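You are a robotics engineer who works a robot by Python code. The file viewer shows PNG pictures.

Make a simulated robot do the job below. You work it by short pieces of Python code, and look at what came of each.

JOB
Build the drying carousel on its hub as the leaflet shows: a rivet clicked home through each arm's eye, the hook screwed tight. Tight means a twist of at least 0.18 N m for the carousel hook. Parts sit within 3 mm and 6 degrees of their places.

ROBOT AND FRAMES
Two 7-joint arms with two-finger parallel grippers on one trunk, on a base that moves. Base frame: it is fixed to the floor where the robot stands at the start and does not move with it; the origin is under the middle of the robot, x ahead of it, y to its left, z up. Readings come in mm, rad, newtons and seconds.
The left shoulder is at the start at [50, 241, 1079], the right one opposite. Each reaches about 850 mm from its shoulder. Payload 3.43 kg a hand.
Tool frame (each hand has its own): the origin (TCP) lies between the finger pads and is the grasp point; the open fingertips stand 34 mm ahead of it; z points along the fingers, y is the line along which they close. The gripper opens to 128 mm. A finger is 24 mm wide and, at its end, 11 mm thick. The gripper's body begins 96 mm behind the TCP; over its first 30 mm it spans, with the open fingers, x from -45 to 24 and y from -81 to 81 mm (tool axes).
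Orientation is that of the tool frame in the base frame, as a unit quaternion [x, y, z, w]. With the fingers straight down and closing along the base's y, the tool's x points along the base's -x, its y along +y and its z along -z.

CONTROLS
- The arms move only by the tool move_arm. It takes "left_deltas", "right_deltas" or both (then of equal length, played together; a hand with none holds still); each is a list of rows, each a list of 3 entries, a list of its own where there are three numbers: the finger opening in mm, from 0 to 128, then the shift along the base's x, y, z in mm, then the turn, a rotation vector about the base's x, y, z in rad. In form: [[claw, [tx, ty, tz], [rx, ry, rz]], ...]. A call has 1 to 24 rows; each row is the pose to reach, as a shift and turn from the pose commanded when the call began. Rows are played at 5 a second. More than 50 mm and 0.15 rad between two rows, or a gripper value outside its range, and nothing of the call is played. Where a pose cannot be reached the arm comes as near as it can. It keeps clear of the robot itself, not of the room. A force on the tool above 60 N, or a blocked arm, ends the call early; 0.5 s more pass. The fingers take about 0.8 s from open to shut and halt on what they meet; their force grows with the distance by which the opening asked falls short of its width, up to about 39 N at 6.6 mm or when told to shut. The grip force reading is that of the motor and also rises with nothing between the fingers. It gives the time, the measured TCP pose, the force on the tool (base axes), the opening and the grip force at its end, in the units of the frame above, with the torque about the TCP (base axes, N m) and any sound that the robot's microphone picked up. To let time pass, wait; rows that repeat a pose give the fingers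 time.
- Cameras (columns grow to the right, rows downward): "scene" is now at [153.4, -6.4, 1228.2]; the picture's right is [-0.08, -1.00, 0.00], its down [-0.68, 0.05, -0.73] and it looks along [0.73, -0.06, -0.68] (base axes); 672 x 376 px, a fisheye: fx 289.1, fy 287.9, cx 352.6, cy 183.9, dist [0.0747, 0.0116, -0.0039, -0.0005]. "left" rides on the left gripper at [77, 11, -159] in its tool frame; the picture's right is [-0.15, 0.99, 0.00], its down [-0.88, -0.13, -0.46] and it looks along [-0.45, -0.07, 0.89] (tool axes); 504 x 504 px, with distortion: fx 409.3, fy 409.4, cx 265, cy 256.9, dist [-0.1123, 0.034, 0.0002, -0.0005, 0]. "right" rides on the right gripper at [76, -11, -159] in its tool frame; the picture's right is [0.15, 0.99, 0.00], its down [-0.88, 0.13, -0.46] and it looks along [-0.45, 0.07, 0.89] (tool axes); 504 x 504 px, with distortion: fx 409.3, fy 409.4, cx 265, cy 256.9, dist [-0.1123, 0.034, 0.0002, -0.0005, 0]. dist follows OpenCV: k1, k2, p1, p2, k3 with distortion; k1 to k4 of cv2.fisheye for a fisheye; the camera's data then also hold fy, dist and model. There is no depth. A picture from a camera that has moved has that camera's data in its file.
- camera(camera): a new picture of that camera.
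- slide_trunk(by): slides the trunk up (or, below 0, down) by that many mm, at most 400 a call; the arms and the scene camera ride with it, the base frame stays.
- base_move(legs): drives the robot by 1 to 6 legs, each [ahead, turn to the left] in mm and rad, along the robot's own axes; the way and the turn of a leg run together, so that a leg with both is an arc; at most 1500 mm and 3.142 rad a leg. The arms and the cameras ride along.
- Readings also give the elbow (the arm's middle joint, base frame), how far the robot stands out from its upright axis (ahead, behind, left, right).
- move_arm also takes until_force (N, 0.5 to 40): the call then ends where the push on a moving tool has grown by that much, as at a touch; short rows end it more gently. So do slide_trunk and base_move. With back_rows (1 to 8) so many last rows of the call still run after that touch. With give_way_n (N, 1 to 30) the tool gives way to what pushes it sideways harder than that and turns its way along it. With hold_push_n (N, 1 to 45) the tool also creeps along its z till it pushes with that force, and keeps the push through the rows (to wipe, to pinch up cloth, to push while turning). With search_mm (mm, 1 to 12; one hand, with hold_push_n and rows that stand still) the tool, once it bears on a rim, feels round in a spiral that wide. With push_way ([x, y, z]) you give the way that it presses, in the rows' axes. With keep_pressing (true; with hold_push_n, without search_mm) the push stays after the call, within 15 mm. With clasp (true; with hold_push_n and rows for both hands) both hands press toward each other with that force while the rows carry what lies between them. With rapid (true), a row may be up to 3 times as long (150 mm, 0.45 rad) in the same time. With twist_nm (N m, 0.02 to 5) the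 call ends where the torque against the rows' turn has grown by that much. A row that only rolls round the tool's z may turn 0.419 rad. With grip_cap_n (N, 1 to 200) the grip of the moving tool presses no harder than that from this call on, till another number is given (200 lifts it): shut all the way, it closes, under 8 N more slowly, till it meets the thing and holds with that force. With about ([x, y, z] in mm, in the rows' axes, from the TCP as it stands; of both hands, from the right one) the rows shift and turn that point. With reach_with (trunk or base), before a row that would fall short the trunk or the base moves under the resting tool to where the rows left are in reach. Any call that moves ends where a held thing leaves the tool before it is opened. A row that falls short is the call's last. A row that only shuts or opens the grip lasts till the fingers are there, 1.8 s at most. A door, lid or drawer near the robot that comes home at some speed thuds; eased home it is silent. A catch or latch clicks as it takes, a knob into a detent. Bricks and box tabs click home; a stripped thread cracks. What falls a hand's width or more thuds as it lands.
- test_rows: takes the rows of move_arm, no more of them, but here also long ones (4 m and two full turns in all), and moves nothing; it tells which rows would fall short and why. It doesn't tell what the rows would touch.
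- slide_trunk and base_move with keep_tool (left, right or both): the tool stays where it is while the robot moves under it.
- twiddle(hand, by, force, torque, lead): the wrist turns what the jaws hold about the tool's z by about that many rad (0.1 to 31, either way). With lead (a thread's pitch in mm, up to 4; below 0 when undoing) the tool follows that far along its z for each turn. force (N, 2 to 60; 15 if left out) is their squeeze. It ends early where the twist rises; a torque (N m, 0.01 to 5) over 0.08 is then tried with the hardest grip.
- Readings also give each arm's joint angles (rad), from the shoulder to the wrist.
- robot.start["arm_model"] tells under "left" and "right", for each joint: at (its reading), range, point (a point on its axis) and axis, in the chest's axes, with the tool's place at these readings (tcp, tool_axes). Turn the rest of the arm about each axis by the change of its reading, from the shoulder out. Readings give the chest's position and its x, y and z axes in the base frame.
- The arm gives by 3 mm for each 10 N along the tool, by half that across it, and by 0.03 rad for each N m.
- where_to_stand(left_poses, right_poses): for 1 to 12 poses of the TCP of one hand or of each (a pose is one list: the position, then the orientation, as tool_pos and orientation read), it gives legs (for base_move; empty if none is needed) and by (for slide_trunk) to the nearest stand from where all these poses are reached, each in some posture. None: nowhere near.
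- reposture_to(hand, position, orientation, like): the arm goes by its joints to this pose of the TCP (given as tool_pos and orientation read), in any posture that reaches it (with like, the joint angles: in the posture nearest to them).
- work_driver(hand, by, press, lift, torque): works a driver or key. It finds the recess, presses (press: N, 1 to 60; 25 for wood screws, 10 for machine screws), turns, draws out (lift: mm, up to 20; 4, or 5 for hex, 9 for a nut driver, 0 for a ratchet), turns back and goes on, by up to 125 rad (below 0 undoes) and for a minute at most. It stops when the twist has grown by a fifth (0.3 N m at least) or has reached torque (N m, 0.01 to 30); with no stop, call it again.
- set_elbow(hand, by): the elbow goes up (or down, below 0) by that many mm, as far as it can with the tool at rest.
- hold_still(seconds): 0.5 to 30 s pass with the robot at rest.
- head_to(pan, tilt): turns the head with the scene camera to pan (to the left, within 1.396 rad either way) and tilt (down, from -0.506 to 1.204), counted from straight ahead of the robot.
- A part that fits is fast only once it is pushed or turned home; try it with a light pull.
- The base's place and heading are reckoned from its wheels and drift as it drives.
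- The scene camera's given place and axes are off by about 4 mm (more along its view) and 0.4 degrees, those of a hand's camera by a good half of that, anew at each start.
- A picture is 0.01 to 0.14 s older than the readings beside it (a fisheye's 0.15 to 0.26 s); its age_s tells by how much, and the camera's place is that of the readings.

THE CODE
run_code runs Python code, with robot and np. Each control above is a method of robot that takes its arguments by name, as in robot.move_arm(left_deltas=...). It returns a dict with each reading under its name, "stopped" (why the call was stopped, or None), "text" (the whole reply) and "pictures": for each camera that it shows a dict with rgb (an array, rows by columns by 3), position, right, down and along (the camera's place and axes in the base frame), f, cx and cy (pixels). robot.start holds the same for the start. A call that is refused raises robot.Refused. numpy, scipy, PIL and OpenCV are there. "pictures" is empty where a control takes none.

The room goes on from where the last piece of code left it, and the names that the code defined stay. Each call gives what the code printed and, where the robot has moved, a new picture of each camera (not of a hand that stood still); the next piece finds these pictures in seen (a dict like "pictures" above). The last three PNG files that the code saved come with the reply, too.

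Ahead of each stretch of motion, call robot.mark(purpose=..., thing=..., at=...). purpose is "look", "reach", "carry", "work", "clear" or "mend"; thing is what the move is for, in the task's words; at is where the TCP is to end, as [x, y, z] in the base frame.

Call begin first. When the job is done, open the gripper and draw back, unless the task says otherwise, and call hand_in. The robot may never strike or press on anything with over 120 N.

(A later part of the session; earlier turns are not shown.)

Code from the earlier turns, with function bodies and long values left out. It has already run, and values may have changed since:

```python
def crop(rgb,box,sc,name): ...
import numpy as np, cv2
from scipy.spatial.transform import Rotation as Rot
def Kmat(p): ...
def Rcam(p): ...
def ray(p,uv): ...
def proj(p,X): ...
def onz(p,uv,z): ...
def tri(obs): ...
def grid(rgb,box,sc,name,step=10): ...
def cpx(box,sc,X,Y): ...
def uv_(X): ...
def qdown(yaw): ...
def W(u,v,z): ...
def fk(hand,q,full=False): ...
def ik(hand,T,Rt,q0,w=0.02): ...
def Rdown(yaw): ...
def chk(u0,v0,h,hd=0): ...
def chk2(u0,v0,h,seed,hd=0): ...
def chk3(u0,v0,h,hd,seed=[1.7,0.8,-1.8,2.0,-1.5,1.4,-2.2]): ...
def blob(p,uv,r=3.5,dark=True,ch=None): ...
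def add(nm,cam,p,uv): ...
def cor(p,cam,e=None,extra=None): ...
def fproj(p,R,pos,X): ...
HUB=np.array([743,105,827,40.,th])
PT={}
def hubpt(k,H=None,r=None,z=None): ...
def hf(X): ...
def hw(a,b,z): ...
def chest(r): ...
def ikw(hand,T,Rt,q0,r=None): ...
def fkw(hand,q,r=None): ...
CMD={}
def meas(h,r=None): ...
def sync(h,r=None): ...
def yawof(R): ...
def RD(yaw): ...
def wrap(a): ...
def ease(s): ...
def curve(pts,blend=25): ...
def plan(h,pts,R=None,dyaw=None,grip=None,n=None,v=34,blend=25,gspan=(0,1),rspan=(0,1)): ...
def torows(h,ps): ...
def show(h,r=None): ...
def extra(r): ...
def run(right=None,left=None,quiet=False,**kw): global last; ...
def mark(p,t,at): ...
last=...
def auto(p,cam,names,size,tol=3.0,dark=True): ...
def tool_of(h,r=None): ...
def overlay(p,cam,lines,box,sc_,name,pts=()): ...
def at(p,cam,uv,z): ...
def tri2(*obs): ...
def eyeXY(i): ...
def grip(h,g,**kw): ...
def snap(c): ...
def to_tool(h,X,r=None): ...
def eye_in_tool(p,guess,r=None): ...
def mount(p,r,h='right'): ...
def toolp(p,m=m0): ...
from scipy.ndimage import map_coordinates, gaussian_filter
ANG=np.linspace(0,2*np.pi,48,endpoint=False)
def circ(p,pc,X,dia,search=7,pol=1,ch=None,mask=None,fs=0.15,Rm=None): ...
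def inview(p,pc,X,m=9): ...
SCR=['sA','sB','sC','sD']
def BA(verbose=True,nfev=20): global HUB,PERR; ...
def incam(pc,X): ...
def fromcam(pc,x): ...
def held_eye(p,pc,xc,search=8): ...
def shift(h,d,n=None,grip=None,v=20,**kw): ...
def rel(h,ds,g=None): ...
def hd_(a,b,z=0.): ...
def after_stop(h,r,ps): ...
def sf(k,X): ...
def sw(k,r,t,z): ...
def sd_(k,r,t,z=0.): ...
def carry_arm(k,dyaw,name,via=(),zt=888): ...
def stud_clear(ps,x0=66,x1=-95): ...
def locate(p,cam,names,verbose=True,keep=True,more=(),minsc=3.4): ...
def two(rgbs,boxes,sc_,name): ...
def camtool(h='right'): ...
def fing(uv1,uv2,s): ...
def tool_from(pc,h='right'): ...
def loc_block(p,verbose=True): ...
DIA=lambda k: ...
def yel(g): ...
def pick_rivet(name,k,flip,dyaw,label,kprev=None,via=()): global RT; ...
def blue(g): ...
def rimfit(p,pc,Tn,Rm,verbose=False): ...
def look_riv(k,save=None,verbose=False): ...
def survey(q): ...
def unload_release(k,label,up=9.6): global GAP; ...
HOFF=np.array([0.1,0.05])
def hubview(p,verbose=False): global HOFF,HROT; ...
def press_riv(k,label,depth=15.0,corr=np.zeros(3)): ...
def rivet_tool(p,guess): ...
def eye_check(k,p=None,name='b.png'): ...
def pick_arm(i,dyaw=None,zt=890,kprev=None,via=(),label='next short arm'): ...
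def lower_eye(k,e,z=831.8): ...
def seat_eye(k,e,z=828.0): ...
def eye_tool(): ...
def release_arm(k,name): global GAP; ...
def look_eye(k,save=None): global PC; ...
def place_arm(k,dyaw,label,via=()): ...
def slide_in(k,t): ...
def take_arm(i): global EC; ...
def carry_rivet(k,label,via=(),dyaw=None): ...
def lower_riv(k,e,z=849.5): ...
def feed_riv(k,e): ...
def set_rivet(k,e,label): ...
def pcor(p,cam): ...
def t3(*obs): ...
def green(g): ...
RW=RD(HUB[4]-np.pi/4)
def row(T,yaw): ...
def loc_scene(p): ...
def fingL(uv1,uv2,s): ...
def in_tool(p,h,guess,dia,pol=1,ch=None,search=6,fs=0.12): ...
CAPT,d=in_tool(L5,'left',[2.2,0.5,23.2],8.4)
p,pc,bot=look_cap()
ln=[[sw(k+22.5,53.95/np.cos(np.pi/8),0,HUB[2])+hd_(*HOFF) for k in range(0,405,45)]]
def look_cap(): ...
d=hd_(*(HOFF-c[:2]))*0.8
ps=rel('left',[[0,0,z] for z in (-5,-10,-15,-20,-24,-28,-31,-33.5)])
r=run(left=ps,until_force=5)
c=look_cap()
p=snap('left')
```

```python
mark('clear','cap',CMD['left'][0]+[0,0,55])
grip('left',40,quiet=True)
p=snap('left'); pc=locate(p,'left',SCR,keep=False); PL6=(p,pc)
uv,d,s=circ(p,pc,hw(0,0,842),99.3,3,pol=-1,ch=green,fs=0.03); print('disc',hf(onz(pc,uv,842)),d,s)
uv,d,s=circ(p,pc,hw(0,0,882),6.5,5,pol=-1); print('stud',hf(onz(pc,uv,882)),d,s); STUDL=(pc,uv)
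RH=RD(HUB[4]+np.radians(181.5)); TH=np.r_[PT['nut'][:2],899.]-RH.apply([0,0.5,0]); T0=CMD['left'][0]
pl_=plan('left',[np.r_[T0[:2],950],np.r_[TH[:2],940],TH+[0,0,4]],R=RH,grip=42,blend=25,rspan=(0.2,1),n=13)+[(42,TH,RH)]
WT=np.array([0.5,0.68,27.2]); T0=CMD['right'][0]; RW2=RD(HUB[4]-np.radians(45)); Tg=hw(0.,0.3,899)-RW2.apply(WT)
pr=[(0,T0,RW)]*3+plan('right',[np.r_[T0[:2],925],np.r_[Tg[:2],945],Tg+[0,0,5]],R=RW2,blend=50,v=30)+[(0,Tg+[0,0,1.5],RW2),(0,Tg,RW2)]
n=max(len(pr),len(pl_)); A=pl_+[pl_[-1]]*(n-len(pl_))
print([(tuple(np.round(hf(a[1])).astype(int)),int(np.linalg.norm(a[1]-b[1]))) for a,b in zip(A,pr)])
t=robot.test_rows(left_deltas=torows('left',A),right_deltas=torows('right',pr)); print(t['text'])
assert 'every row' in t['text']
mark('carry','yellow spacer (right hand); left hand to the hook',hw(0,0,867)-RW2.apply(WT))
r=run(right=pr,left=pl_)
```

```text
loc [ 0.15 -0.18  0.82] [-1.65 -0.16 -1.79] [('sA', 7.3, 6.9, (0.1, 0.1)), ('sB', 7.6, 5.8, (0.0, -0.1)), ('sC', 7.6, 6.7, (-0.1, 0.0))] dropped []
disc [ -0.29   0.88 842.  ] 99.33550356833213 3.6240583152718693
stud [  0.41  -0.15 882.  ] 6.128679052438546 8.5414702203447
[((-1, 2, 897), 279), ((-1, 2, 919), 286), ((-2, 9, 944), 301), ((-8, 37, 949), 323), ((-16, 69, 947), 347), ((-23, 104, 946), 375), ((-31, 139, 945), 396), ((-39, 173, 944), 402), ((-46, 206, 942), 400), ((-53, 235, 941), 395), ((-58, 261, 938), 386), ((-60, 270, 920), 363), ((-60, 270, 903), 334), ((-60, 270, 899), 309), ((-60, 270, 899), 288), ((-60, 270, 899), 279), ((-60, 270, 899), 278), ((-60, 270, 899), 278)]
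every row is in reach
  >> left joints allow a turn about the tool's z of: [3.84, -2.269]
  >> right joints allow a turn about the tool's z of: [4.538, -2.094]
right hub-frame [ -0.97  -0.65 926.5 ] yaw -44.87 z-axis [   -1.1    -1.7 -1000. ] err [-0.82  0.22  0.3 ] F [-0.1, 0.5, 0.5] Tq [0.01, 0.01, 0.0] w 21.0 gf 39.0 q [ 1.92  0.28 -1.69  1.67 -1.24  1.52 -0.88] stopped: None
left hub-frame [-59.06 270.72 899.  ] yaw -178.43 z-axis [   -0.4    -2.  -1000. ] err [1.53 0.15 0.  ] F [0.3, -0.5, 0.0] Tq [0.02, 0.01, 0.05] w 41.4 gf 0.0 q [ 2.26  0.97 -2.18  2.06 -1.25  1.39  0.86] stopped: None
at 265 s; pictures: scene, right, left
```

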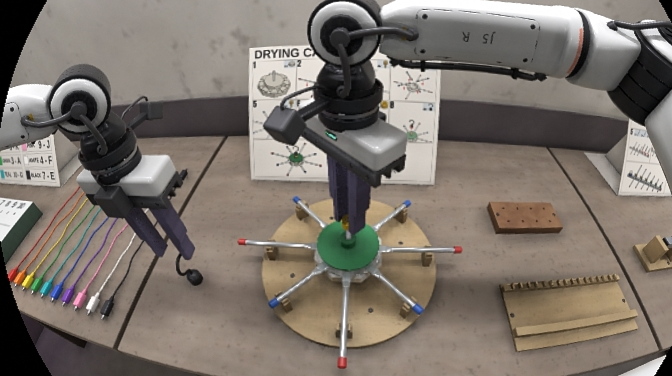

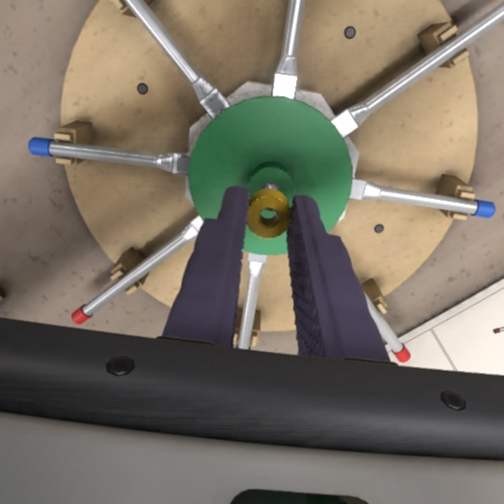

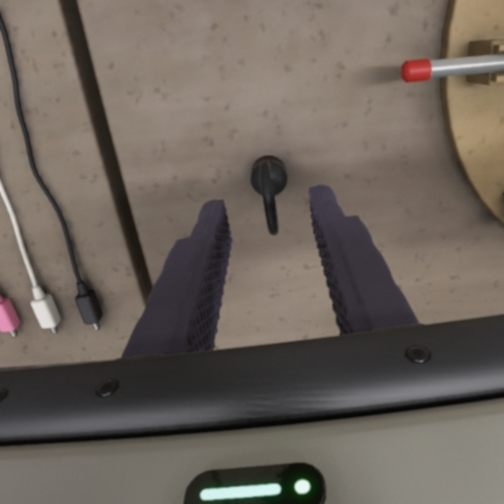

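```python
def look_wash():
    p=snap('right'); pc=locate(p,'right',SCR,keep=False); Tn,Rm=tool_from(pc)
    X,d=in_tool(p,'right',WT,22,pol=-1,ch=yel,search=2,fs=0.05)
    ring=np.c_[np.cos(ANG),np.sin(ANG),0*ANG]*49.6; u=proj(pc,hw(0,0,842)+ring); ok=np.array([not(abs(a-270)<85 and b>185) for a,b in u])
    uv,d,s=circ(p,pc,hw(0,0,842),99.3,3,pol=-1,ch=green,mask=ok,fs=0.03)
    w=hf(Tn+Rm@WT); print('spacer top',w,'disc',hf(onz(pc,uv,842)),round(d,1)); return w,p,pc,uv
w,p,pc,uv=look_wash()
uvl,d,s=circ(PL6[0],PL6[1],hw(0,0,842),99.3,3,pol=-1,ch=green,fs=0.03)
X,res=tri([(pc,uv),(PL6[1],uvl)]); CAPC=hf(X); print('cap centre',CAPC,res)
d=hd_(*(CAPC[:2]-w[:2]))*0.7; print(d)
assert np.linalg.norm(d)<2
ps=rel('right',[d+[0,0,z] for z in (-1,-3,-5.5,-8,-11,-15,-20,-25,-29,-32,-34)])
r=run(right=ps,until_force=3.5); after_stop('right',r,ps); w,p,pc,uv=look_wash()
grid(p['rgb'],(200,150,340,290),6,'a.png',20)
```

```text
loc [-0.2   0.55 -0.38] [1.06 0.48 0.25] [('sA', 7.6, 7.0, (-0.0, -0.0)), ('sB', 7.7, 7.2, (-0.0, 0.1)), ('sC', 7.7, 7.5, (0.1, -0.0))] dropped []
right in tool [ 0.73  0.54 27.2 ] dia 21.93 score 3.5
spacer top [ -0.75  -0.46 899.08] disc [ -0.27   0.88 842.  ] 99.6
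cap centre [ -0.28   0.88 842.01] [array([-0., -0.]), array([-0.,  0.])]
[0.67 0.74 0.  ]
  >> right joints allow a turn about the tool's z of: [4.363, -2.094]
  >> stopped in row 11 (right hand): the force on the tool changed by as much as was asked; the commanded pose now lies on the row's line, as far along as the tool got
right hub-frame [  0.94  -2.13 894.7 ] yaw -44.87 z-axis [   -1.1    -1.7 -1000. ] err [-0.29 -2.62  2.5 ] F [0.2, 0.2, -0.2] Tq [0.01, -0.01, -0.06] w 21.0 gf 39.3 q [ 1.87  0.28 -1.73  1.69 -1.3   1.47 -0.86] stopped: stopped in row 11 (right hand): the force on the tool changed by as much as was asked; the commanded pose now lies on the row's line, as far along as the tool got
loc [ 0.47  0.59 -0.15] [ 1.02 -1.28  0.79] [('sA', 7.6, 7.2, (0.0, -0.0)), ('sB', 7.7, 7.0, (-0.0, 0.0)), ('sC', 7.6, 7.3, (0.0, 0.0))] dropped []
right in tool [ 0.67  0.63 27.2 ] dia 22.15 score 3.4
spacer top [  0.37  -0.58 867.88] disc [ -0.82   0.14 842.  ] 99.8
at 268 s; pictures: scene, right, a.png
```

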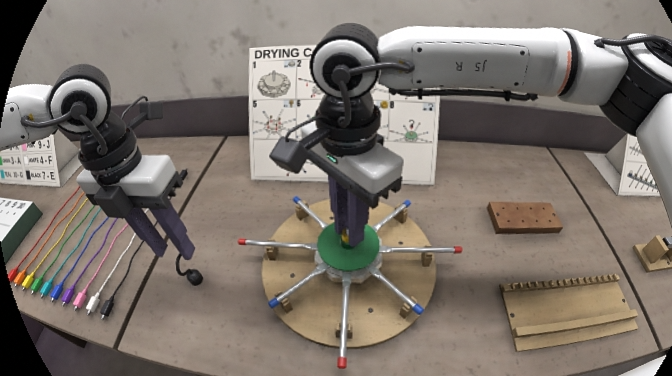

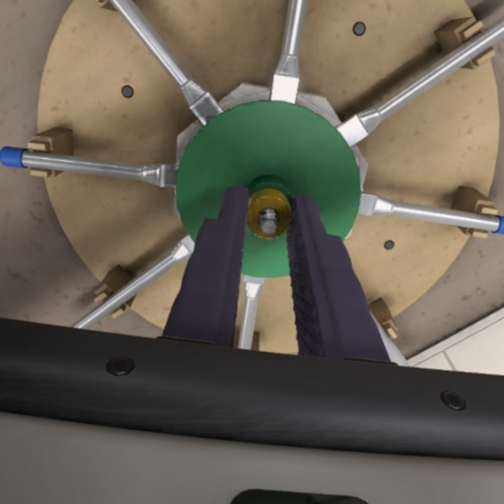

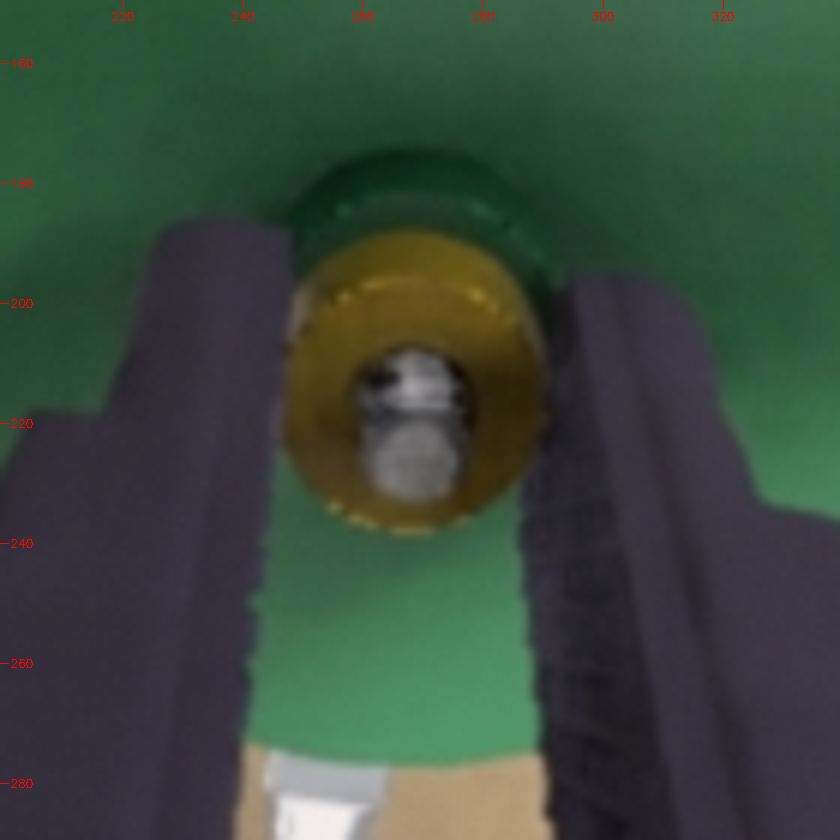

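```python
mark('clear','yellow spacer',CMD['right'][0]+[0,0,45])
grip('right',34,quiet=True)
p=snap('right'); pc=locate(p,'right',SCR,keep=False); PR8=(p,pc)
uv,d,s=circ(p,pc,hw(0,0,867),22,4,pol=-1,ch=yel,fs=0.04); print('spacer',hf(onz(pc,uv,867)),d,s)
uv,d,s=circ(p,pc,hw(0,0,881),6.3,5,pol=-1); print('stud',hf(onz(pc,uv,881)),d,s)
X,res=tri([(pc,uv),STUDL]); print('stud top',hf(X),res)
ring=np.c_[np.cos(ANG),np.sin(ANG),0*ANG]*49.6; u=proj(pc,hw(0,0,842)+ring); ok=np.array([not(abs(a-270)<95 and b>185) for a,b in u])
uv,d,s=circ(p,pc,hw(0,0,842),99.3,3,pol=-1,ch=green,mask=ok,fs=0.03); print('disc',hf(onz(pc,uv,842)))
grid(p['rgb'],(220,165,320,265),9,'a.png',10)
L7=snap('left'); g=(np.asarray(L7['rgb'])/255.)**0.6*255; grid(g,(220,145,320,245),9,'b.png',10)
s=snap('scene'); g=(np.asarray(s['rgb'])/255.)**0.6*255; grid(g,(165,245,215,295),16,'c.png',10)
```

```text
loc [ 0.43  0.65 -0.14] [ 1.12 -1.42  0.72] [('sA', 7.7, 7.2, (0.0, -0.0)), ('sB', 7.8, 7.0, (-0.0, -0.0)), ('sC', 7.6, 7.3, (0.0, 0.0))] dropped []
spacer [  0.38  -0.85 867.  ] 22.390263627304627 3.9175411278148586
stud [ -0.2   -0.08 881.  ] 6.209747022509719 4.948977882813491
stud top [  0.06   0.09 881.05] [array([0.6, 0.3]), array([ 0.7, -0.3])]
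disc [ -1.04   0.37 842.  ]
at 268 s; pictures: scene, right, a.png, b.png, c.png
```

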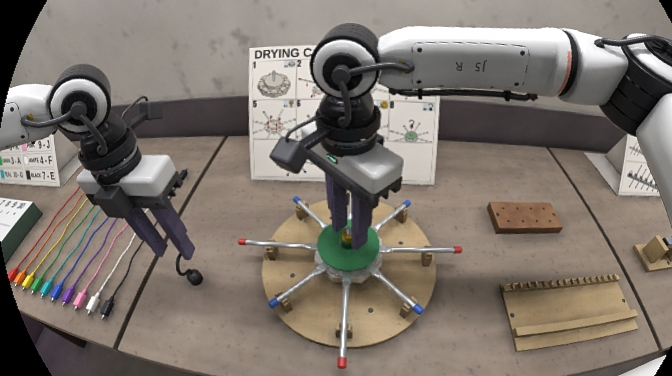

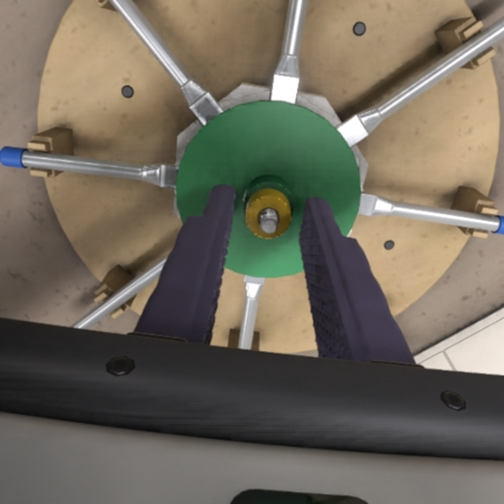

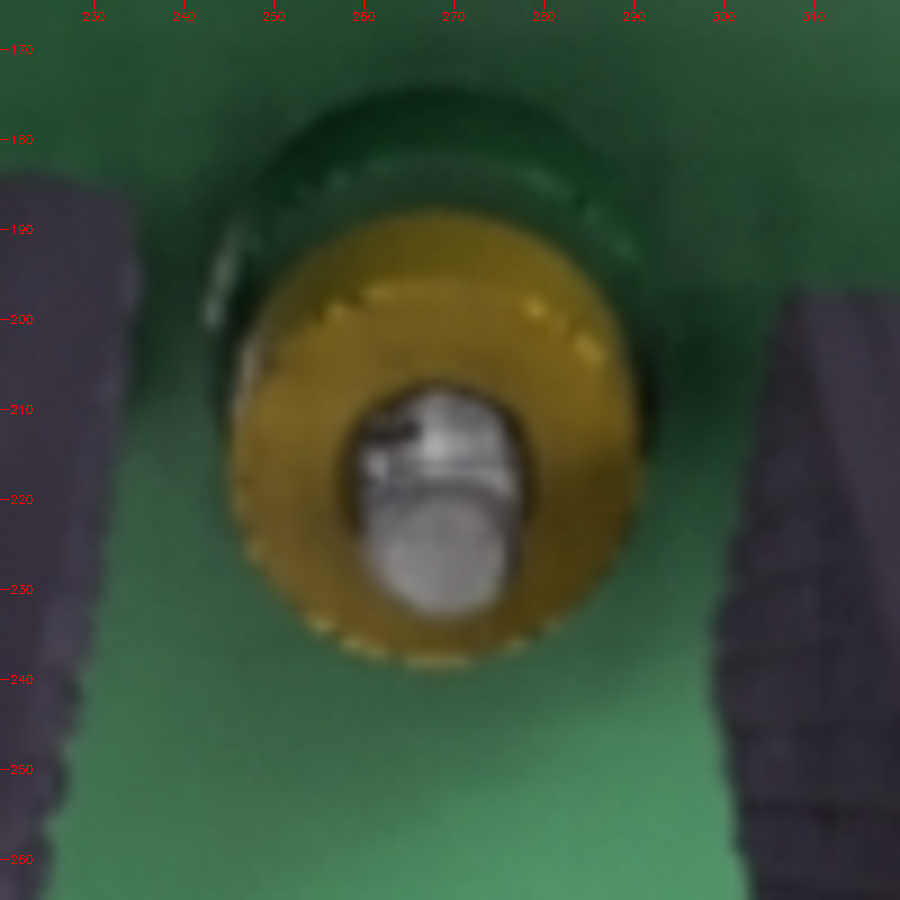

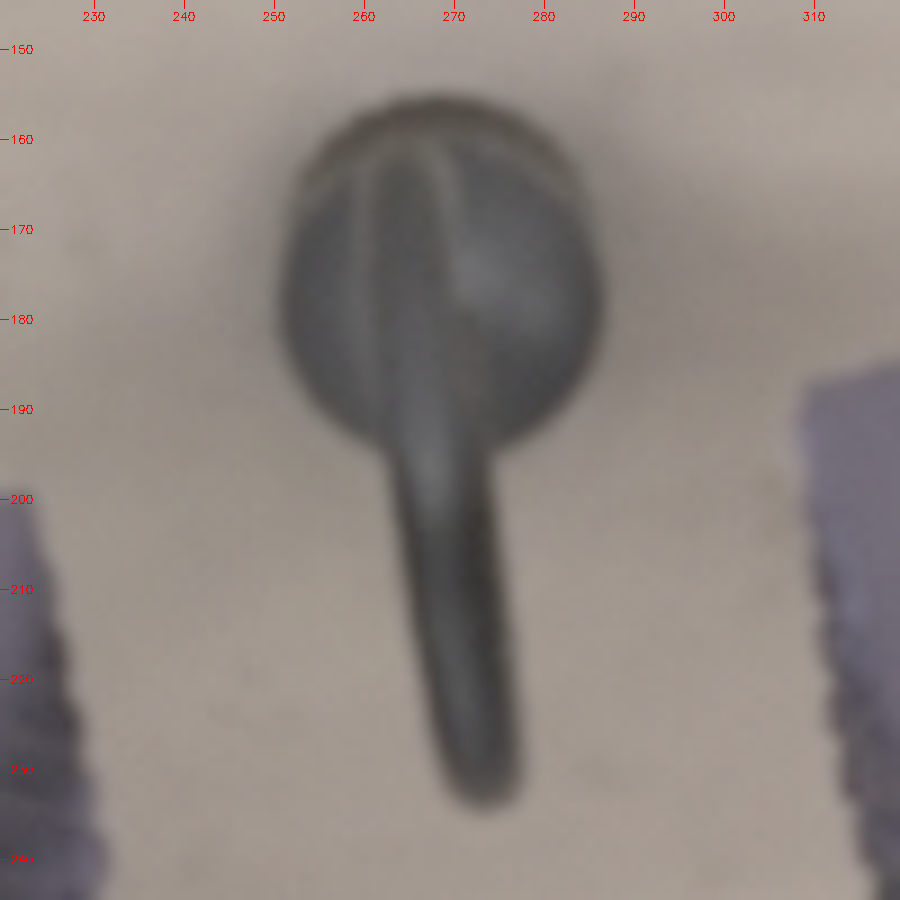

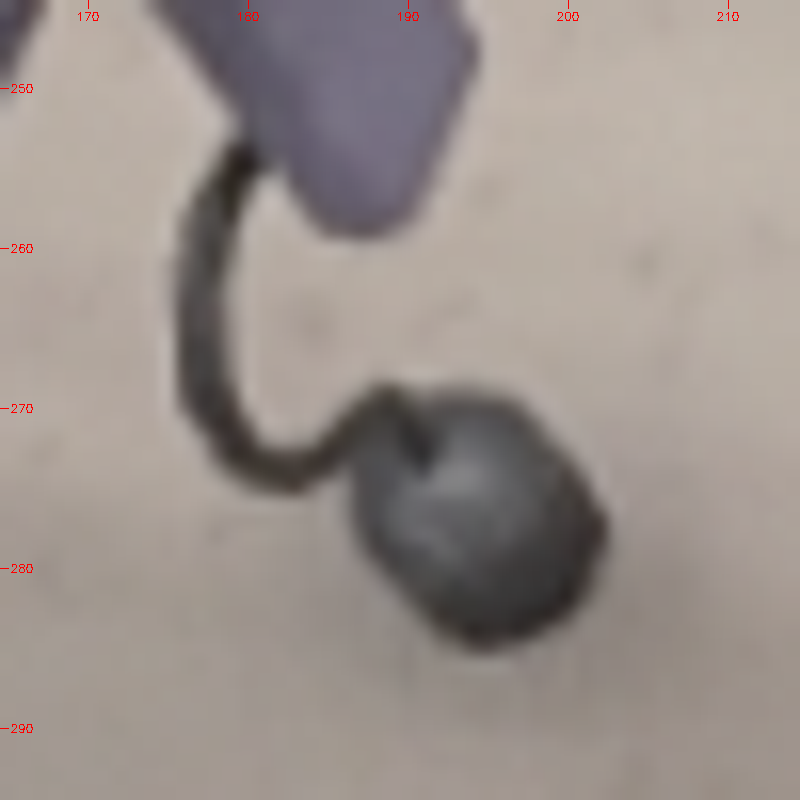

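```python
pc=cor(L7,'left'); ctl=camtool('left'); Tn,Rm=tool_from(pc,'left'); zt=Tn[2]
a=onz(ctl,cpx((220,145),9,405,190),zt-838); b=onz(ctl,cpx((220,145),9,485,770),zt-843); print('loop ends in tool',a,b,np.degrees(np.arctan2(a[1]-b[1],a[0]-b[0])))
c1=onz(ctl,cpx((220,145),9,441,300),zt-799); l=onz(ctl,cpx((220,145),9,279,305),zt-799); r_=onz(ctl,cpx((220,145),9,604,300),zt-799); print('nut centre',c1,'dia',np.linalg.norm(l-r_),hf(Tn+Rm@c1))
T0,R0_,g=CMD['left']; Tg=T0+R0_.apply([c1[0],c1[1]-0.5,0])*0.7; Tg[2]=819.5
pl_=[(42,T0,R0_)]+plan('left',[np.r_[Tg[:2],885],Tg+[0,0,3]],n=7,grip=36,blend=5)+[(36,Tg,R0_)]
T0=CMD['right'][0]; Tp=hw(10,-290,975)
pr=plan('right',[np.r_[T0[:2],950],Tp],blend=25,n=11,grip=60,gspan=(0.3,1))
print([tuple(np.round(hf(T)).astype(int)) for g,T,R in pr])
mark('reach','hook (left hand); right hand draws back',Tg)
r=run(right=pr,left=pl_)
L8=snap('left'); g=(np.asarray(L8['rgb'])/255.)**0.6*255; grid(g,(205,165,335,315),7,'b.png',10)
```

```text
loop ends in tool [18.5   0.88 61.48] [-18.37   0.8   56.48] 0.13229987206561586
nut centre [ -0.04   0.77 100.48] dia 23.683995708202076 [-61.27 269.72 799.  ]
[(0, 0, 914), (0, -2, 939), (1, -28, 952), (2, -64, 956), (4, -102, 959), (5, -141, 962), (6, -179, 965), (7, -215, 969), (9, -246, 971), (9, -271, 973), (10, -290, 975)]
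  >> left joints allow a turn about the tool's z of: [3.84, -2.094]
  >> right joints allow a turn about the tool's z of: [4.363, -1.571]
right hub-frame [  10.24 -292.88  972.9 ] yaw -44.61 z-axis [    2.2    -3.9 -1000. ] err [-0.89 -2.76 -2.1 ] F [0.1, 0.5, 1.0] Tq [-0.02, -0.01, -0.02] w 59.7 gf 0.0 q [ 2.02  1.13 -1.65  1.94 -1.27  1.8  -1.4 ] stopped: None
left hub-frame [-57.99 268.67 820.1 ] yaw -178.43 z-axis [   -5.5     3.1 -1000. ] err [ 1.82 -1.99  0.6 ] F [-0.7, 0.4, 0.0] Tq [0.01, 0.02, -0.02] w 35.7 gf 0.1 q [ 2.04  0.98 -2.18  2.08 -1.44  1.27  0.92] stopped: None
at 271 s; pictures: scene, right, left, b.png
```

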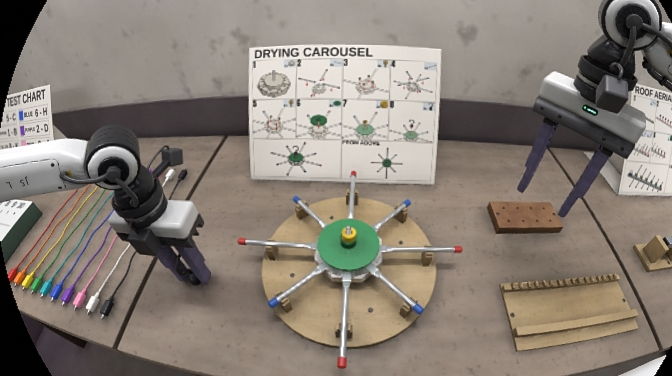

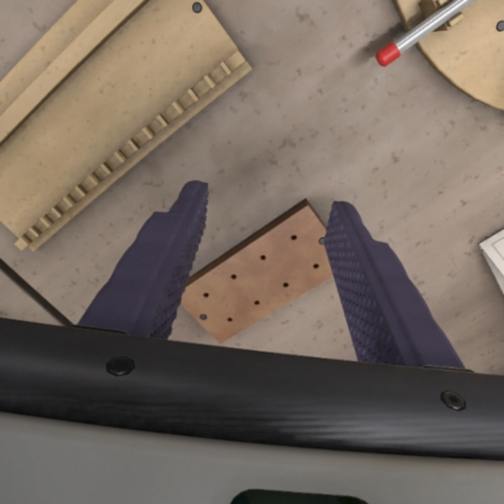

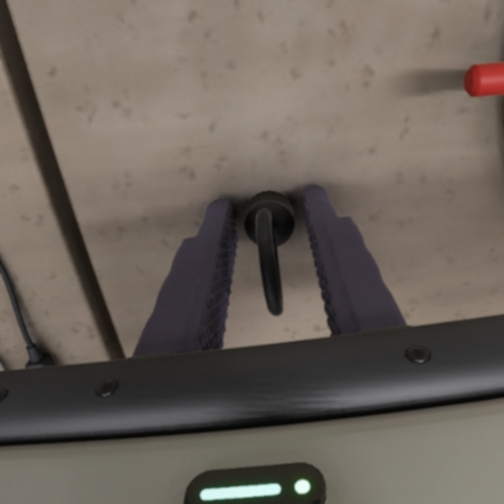

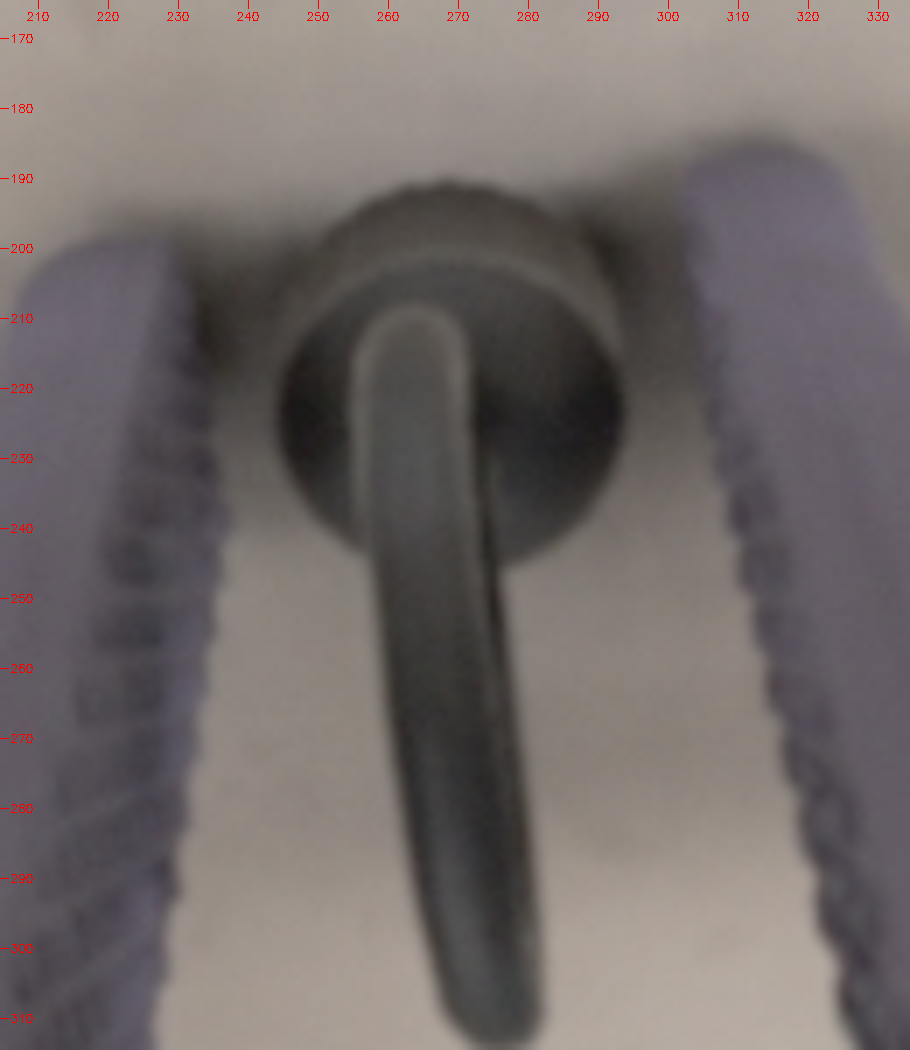

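```python
ctl=camtool('left'); zt=meas('left')[0][2]
Tn,Rm=tool_from(cor(L8,'left'),'left'); print(zt,Tn[2]); zt=(zt+Tn[2])/2
box=(205,165)
e0=onz(ctl,cpx(box,7,452,181),zt-781); print('bottom edge',e0,'-> centre x',e0[0]-12)
for zz in (797,799,801):
    l=onz(ctl,cpx(box,7,278,410),zt-zz); r_=onz(ctl,cpx(box,7,624,400),zt-zz); t_=onz(ctl,cpx(box,7,452,255),zt-zz); b_=onz(ctl,cpx(box,7,452,573),zt-zz)
    print(zz,'L/R',(l+r_)/2,np.linalg.norm(l-r_),'T/B',(t_+b_)/2,np.linalg.norm(t_-b_))
```

```text
820.1 819.7742877816629
bottom edge [11.34  2.26 38.94] -> centre x -0.6561766700503
797 L/R [ 0.54  0.57 22.94] 23.950135529811813 T/B [-0.45  0.51 22.94] 23.84726968692006
799 L/R [ 1.37  0.67 20.94] 23.689239149069476 T/B [ 0.38  0.61 20.94] 23.587493856250557
801 L/R [ 2.19  0.77 18.94] 23.42834276832713 T/B [ 1.22  0.71 18.94] 23.327718025581053
at 271 s; pictures: none, as the robot has not moved
```

```python
grip('left',0); assert 20<last['left_grip_width']<25
L9=snap('left')
NT=np.array([-0.5,0.55,22.95])   # top edge of the nut's cylinder; its bottom is 16 mm further
CMD['left'][0]=CMD['left'][0]+[1.0,-0.6,0]
RK=RD(HUB[4]+np.radians(275)); Tg=hw(0,0,881+7+16)-RK.apply(NT); T0=CMD['left'][0]
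mark('carry','hook',Tg-[0,0,9])
ps=plan('left',[np.r_[T0[:2],935],np.r_[Tg[:2],945],Tg+[0,0,5]],R=RK,blend=50,rspan=(0.12,1),v=30)+[(0,Tg+[0,0,1.5],RK),(0,Tg,RK)]
print([tuple(np.round(hf(T)).astype(int)) for g,T,R in ps])
r=run(left=ps)
def look_nut():
    p=snap('left'); pc=locate(p,'left',SCR,keep=False); Tn,Rm=tool_from(pc,'left')
    n=hf(Tn+Rm@(NT+[0,0,16])); print('nut bottom',n,'tilt',Rm[:2,2]*1000)
    ring=np.c_[np.cos(ANG),np.sin(ANG),0*ANG]*49.6; u=proj(pc,hw(0,0,842)+ring); ok=np.array([not(abs(a-270)<95 and b>180) for a,b in u])
    uv,d,s=circ(p,pc,hw(0,0,842),99.3,3,pol=-1,ch=green,mask=ok,fs=0.03); print('disc',hf(onz(pc,uv,842)),round(d,1))
    return n,p,pc
n,p,pc=look_nut()
two([(np.asarray(L9['rgb'])/255.)**0.8*255,(np.asarray(p['rgb'])/255.)**0.8*255],[(225,175,315,325)]*2,6,'a.png')
s=snap('scene'); sc_=loc_scene(s)
ln=[[hw(n[0]+12*np.cos(a),n[1]+12*np.sin(a),n[2]+dz) for a in np.linspace(0,6.3,30)] for dz in (0,16)]+[[hw(0,0,867),hw(0,0,881)]]
overlay(sc_,None,ln,(320,195,380,255),14,'b.png')
```

```text
>> left joints allow a turn about the tool's z of: [3.84, -2.094]
left hub-frame [-57.99 268.67 820.1 ] yaw -178.43 z-axis [   -5.5     3.1 -1000. ] err [ 1.82 -1.99  0.6 ] F [-0.2, -0.2, -0.9] Tq [0.02, 0.02, 0.03] w 23.7 gf 39.1 q [ 2.04  0.98 -2.18  2.08 -1.44  1.27  0.92] stopped: None
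[(-59, 270, 835), (-59, 270, 856), (-59, 270, 881), (-58, 266, 909), (-54, 245, 932), (-47, 213, 937), (-39, 179, 938), (-32, 145, 940), (-25, 112, 941), (-18, 81, 942), (-12, 53, 943), (-7, 29, 944), (-2, 8, 942), (-1, 0, 932), (-1, 0, 928), (-1, 0, 927)]
  >> left joints allow a turn about the tool's z of: [5.934, -0.698]
left hub-frame [ -0.87   0.15 928.  ] yaw -85.02 z-axis [   -1.2     1.6 -1000. ] err [-0.37 -0.17  1.05] F [-0.5, 0.5, -0.4] Tq [-0.04, 0.01, -0.04] w 23.7 gf 38.8 q [ 2.21  0.08 -2.04  1.58 -0.89  1.24  2.76] stopped: None
loc [2.19 0.49 1.17] [ 0.44 -4.8   0.28] [('sA', 7.4, 6.3, (-0.1, -0.0)), ('sB', 7.5, 5.9, (-0.0, 0.1)), ('sC', 7.7, 6.4, (0.1, -0.0))] dropped []
nut bottom [ -0.78  -0.03 890.62] tilt [2.17 3.33]
disc [ -0.8    0.18 842.  ] 99.3
scene loc [('sA', (-0.0, -0.1)), ('sB', (-0.1, 0.1)), ('sC', (0.1, 0.0)), ('sD', (0.1, 0.1)), ('bs1', (0.0, -0.1)), ('bs2', (-0.1, -0.0)), ('rs1', (-0.1, -0.2)), ('rs2', (0.1, 0.2))]
at 276 s; pictures: scene, left, a.png, b.png
```

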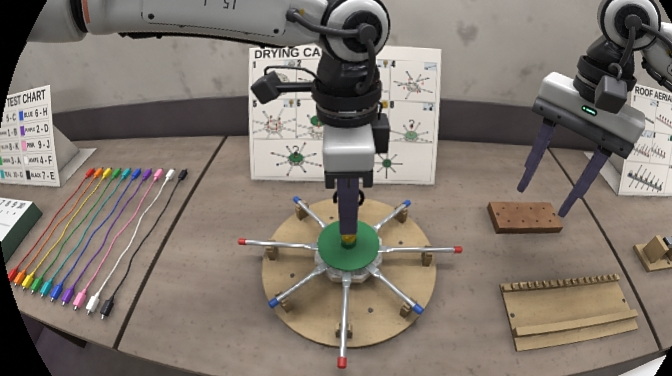

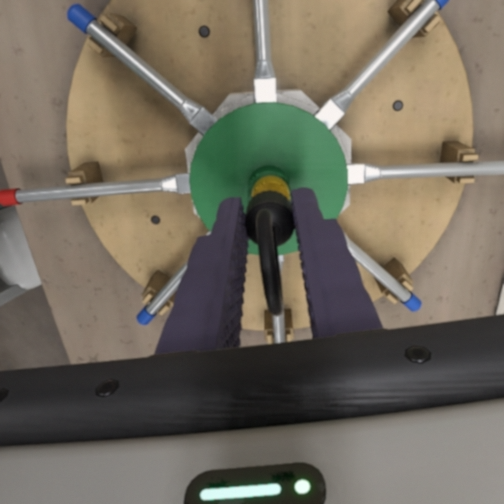

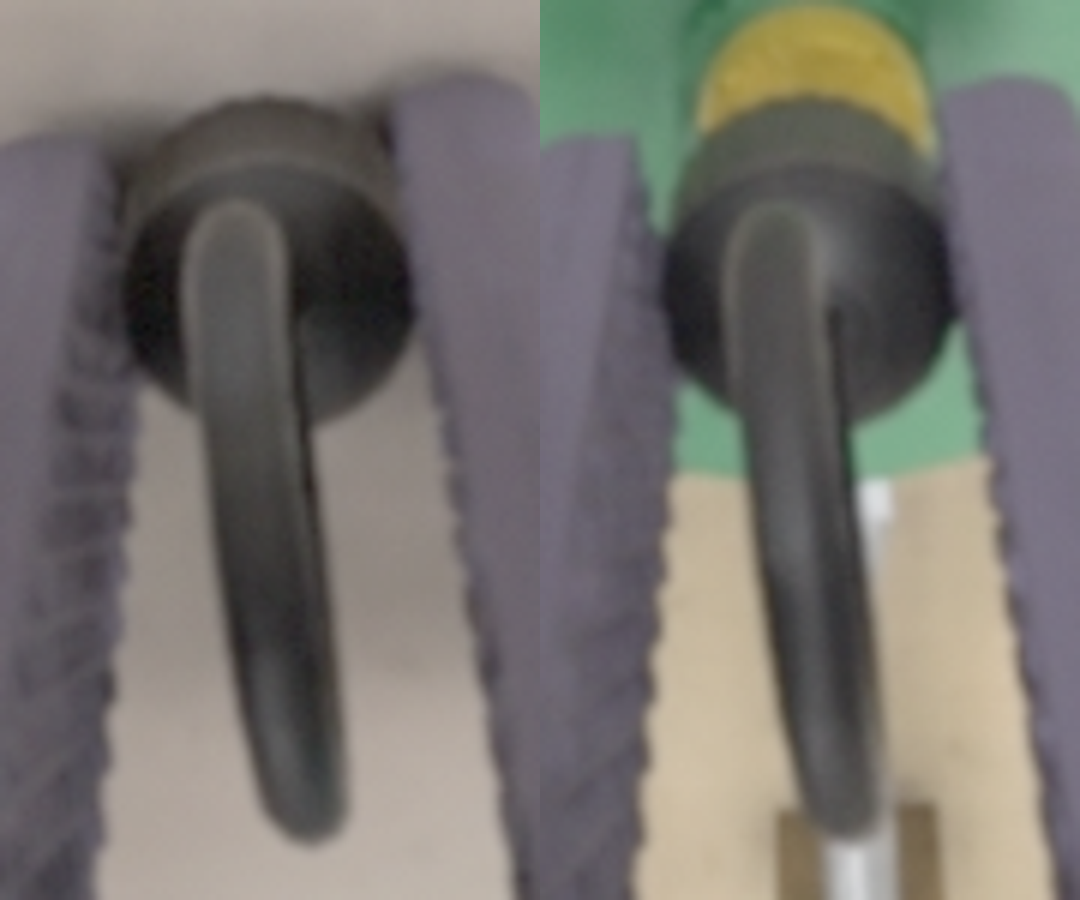

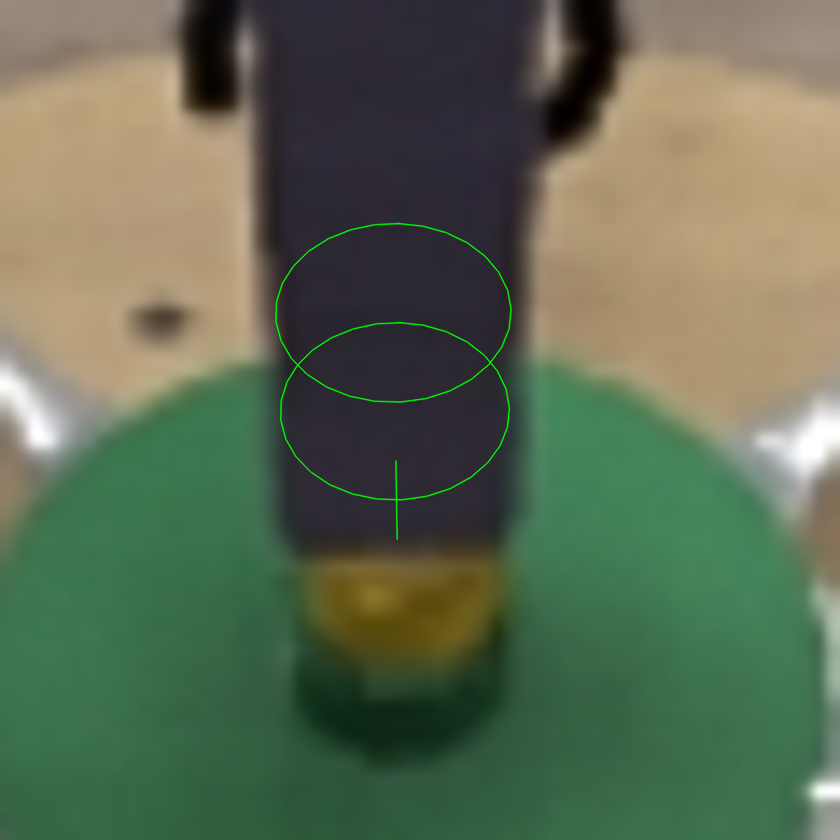

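```python
d=hd_(0.4,0)
ps=rel('left',[d+[0,0,z] for z in (-2,-5,-8,-10.5,-13,-15.5,-18,-21,-24)])
r=run(left=ps,until_force=3.5); after_stop('left',r,ps); n,p,pc=look_nut()
grid((np.asarray(p['rgb'])/255.)**0.8*255,(215,160,325,270),8,'a.png',10)
```

```text
>> left joints allow a turn about the tool's z of: [5.934, -0.698]
  >> stopped in row 7 (left hand): the force on the tool changed by as much as was asked; the commanded pose now lies on the row's line, as far along as the tool got
left hub-frame [  0.18   1.02 913.7 ] yaw -85.11 z-axis [   -1.2     1.6 -1000. ] err [ 0.56  0.39 10.75] F [-0.6, 0.6, -0.2] Tq [-0.04, 0.02, -0.02] w 23.7 gf 38.6 q [ 2.19  0.08 -2.06  1.59 -0.91  1.22  2.77] stopped: stopped in row 7 (left hand): the force on the tool changed by as much as was asked; the commanded pose now lies on the row's line, as far along as the tool got
loc [0.31 0.57 1.82] [ 1.19 -3.14  0.19] [('sA', 7.3, 6.3, (0.0, -0.1)), ('sB', 7.5, 5.8, (-0.1, 0.0)), ('sC', 7.6, 6.3, (0.1, 0.1))] dropped []
nut bottom [  0.96   0.4  875.99] tilt [-0.57  4.31]
disc [  0.29   0.27 842.  ] 99.0
at 277 s; pictures: scene, left, a.png
```

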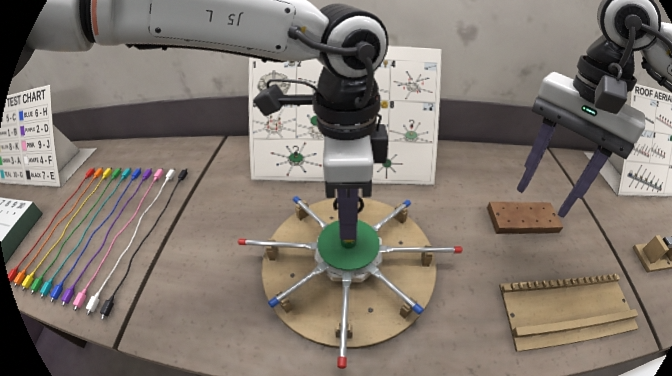

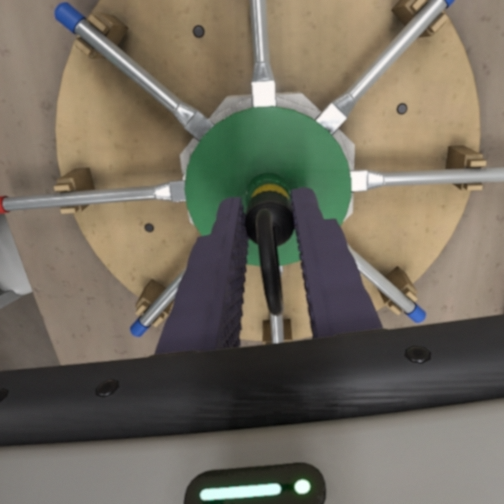

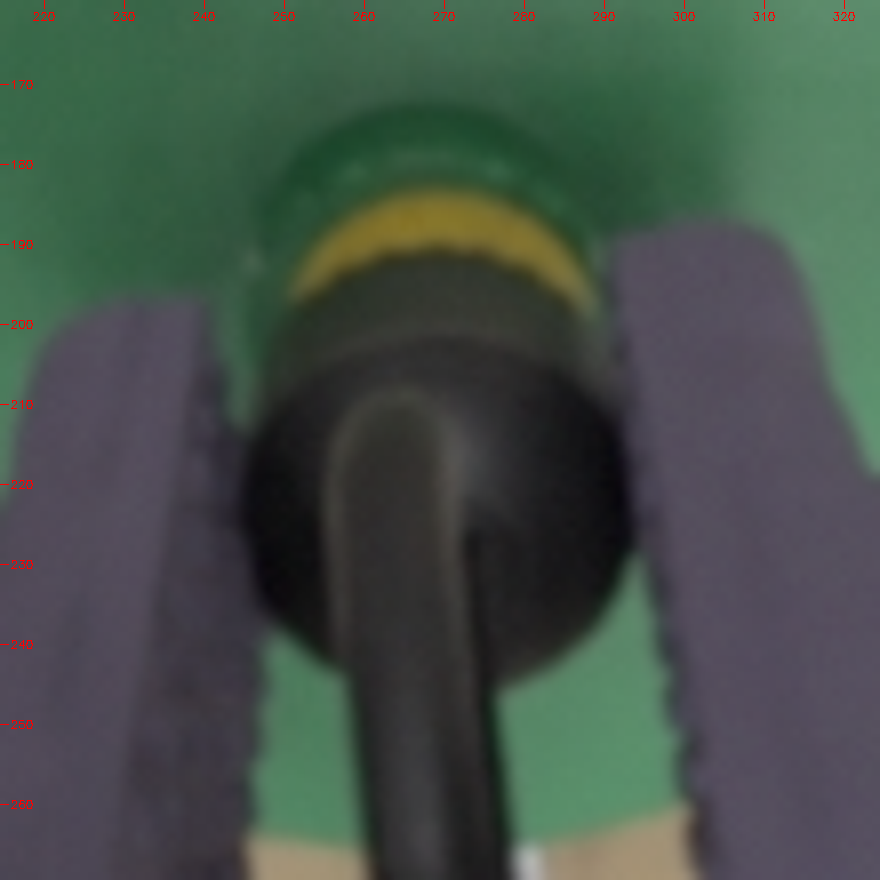

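```python
def roll(ang,step=0.36,grip=None,**kw):
    """roll the left wrist; ang>0 is clockwise seen from above"""
    global last
    T,R,g=CMD['left']; g=g if grip is None else grip
    n=int(np.ceil(abs(ang)/step-1e-9)); rows=[[float(g),[0,0,0],[0,0,float(-ang*(i+1)/n)]] for i in range(n)]
    q0=last['left_joint angles'][6]
    r=robot.move_arm(left_deltas=rows,**kw); last=r; extra(r)
    Tm,Rm_=meas('left'); done=ang if not r['stopped'] else ang+wrap(yawof(R)-ang-yawof(Rm_))
    CMD['left']=[T.copy(),Rot.from_euler('z',-done)*R,g]
    if 'hold_push_n' in kw or r['stopped']: CMD['left'][0][2]=Tm[2]
    show('left'); print('turned',round(done,2)); return r,done
mark('work','hook',CMD['left'][0]-[0,0,7])
z0=n[2]
r,done=roll(5.6,0.35,hold_push_n=4,twist_nm=0.15); TURN=done
n,p,pc=look_nut()
```

```text
>> left joints allow a turn about the tool's z of: [0.349, -6.283]
left hub-frame [  0.37   0.56 913.  ] yaw -45.85 z-axis [   -4.4     0.6 -1000. ] err [ 0.56 -0.11  0.  ] F [-2.0, 1.5, 4.2] Tq [0.04, 0.14, 0.02] w 23.7 gf 39.0 q [ 1.72  0.18 -1.5   1.58 -1.42  1.67 -2.64] stopped: None
turned 5.6
loc [-0.19  0.21  1.95] [-0.42 -1.81  1.19] [('sA', 7.4, 6.1, (0.0, -0.0)), ('sB', 7.6, 5.7, (-0.1, -0.1)), ('sC', 7.5, 6.4, (0.1, 0.1))] dropped ['sD']
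nut bottom [  0.68   0.69 875.21] tilt [-4.85  0.02]
disc [  0.32   0.47 842.  ] 99.0
at 281 s; pictures: scene, left
```

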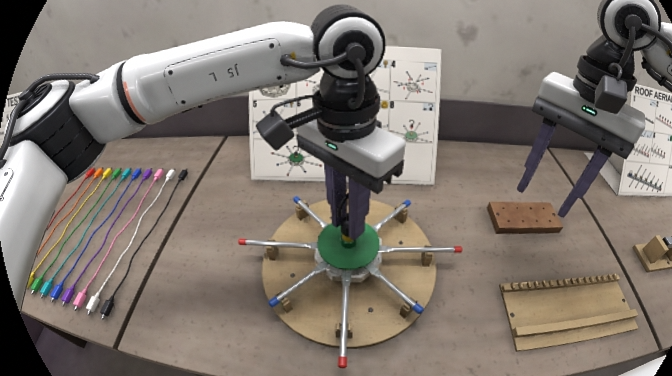

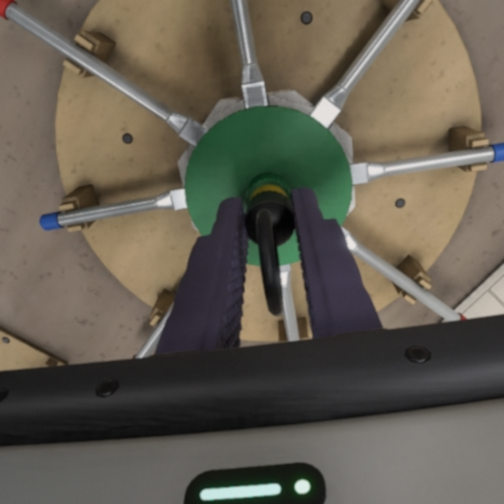

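```python
def wind_back(up=1.5,d=np.zeros(3),ang=2*np.pi):
    global last
    T,R,g=CMD['left']; n=int(np.ceil(ang/0.405)); s=[float(d[0]),float(d[1]),float(up)]
    rows=[[56.,[0,0,float(up)],[0,0,0]],[56.,s,[0,0,0.12]]]+[[56.,s,[0,0,float(0.12+(ang-0.12)*(i+1)/n)]] for i in range(n)]
    t=robot.test_rows(left_deltas=rows)
    if 'every row' not in t['text']: print(t['text']); raise SystemExit
    r=robot.move_arm(left_deltas=rows); last=r; extra(r); CMD['left']=[T+s,Rot.from_euler('z',ang)*R,56.]; show('left'); return r
def nut_in_tool(p):
    ct=camtool('left'); g=gaussian_filter(np.asarray(p['rgb']).astype(float).mean(2),0.6)
    best=None
    # outline of the nut's top edge (far half and sides), dark inside
    m=(np.cos(ANG)<0.15)&(np.abs(np.sin(ANG))>0.35)
    uv,d,s=circ(p,ct,NT,24,6,pol=1,mask=m,fs=0.0); X=onz(ct,uv,NT[2]); print('nut in tool (at old depth)',X,round(s,1)); return X
r=wind_back()
n,p,pc=look_nut(); nut_in_tool(p)
grid((np.asarray(p['rgb'])/255.)**0.8*255,(190,160,350,325),6,'a.png',10)
```

```text
>> left joints allow a turn about the tool's z of: [6.283, 0.0]
left hub-frame [  1.83  -0.35 912.5 ] yaw -45.95 z-axis [    3.9     2.2 -1000. ] err [ 1.56 -1.51 -2.  ] F [0.6, 0.0, 0.5] Tq [-0.01, -0.02, 0.01] w 55.8 gf 0.0 q [ 2.53 -0.22 -2.5   1.58 -0.25  0.95  3.01] stopped: None
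loc [0.99 1.08 1.19] [ 1.32 -2.66  0.96] [('sA', 7.3, 6.6, (-0.1, -0.0)), ('sB', 7.7, 6.4, (-0.0, 0.0)), ('sC', 7.5, 6.8, (0.1, -0.0)), ('sD', 7.3, 6.8, (0.0, 0.0))] dropped []
nut bottom [  2.28   0.2  874.67] tilt [5.8  2.55]
disc [  0.06   0.07 842.  ] 99.1
nut in tool (at old depth) [ 0.87 -0.9  22.95] 4.7
at 285 s; pictures: scene, left, a.png
```

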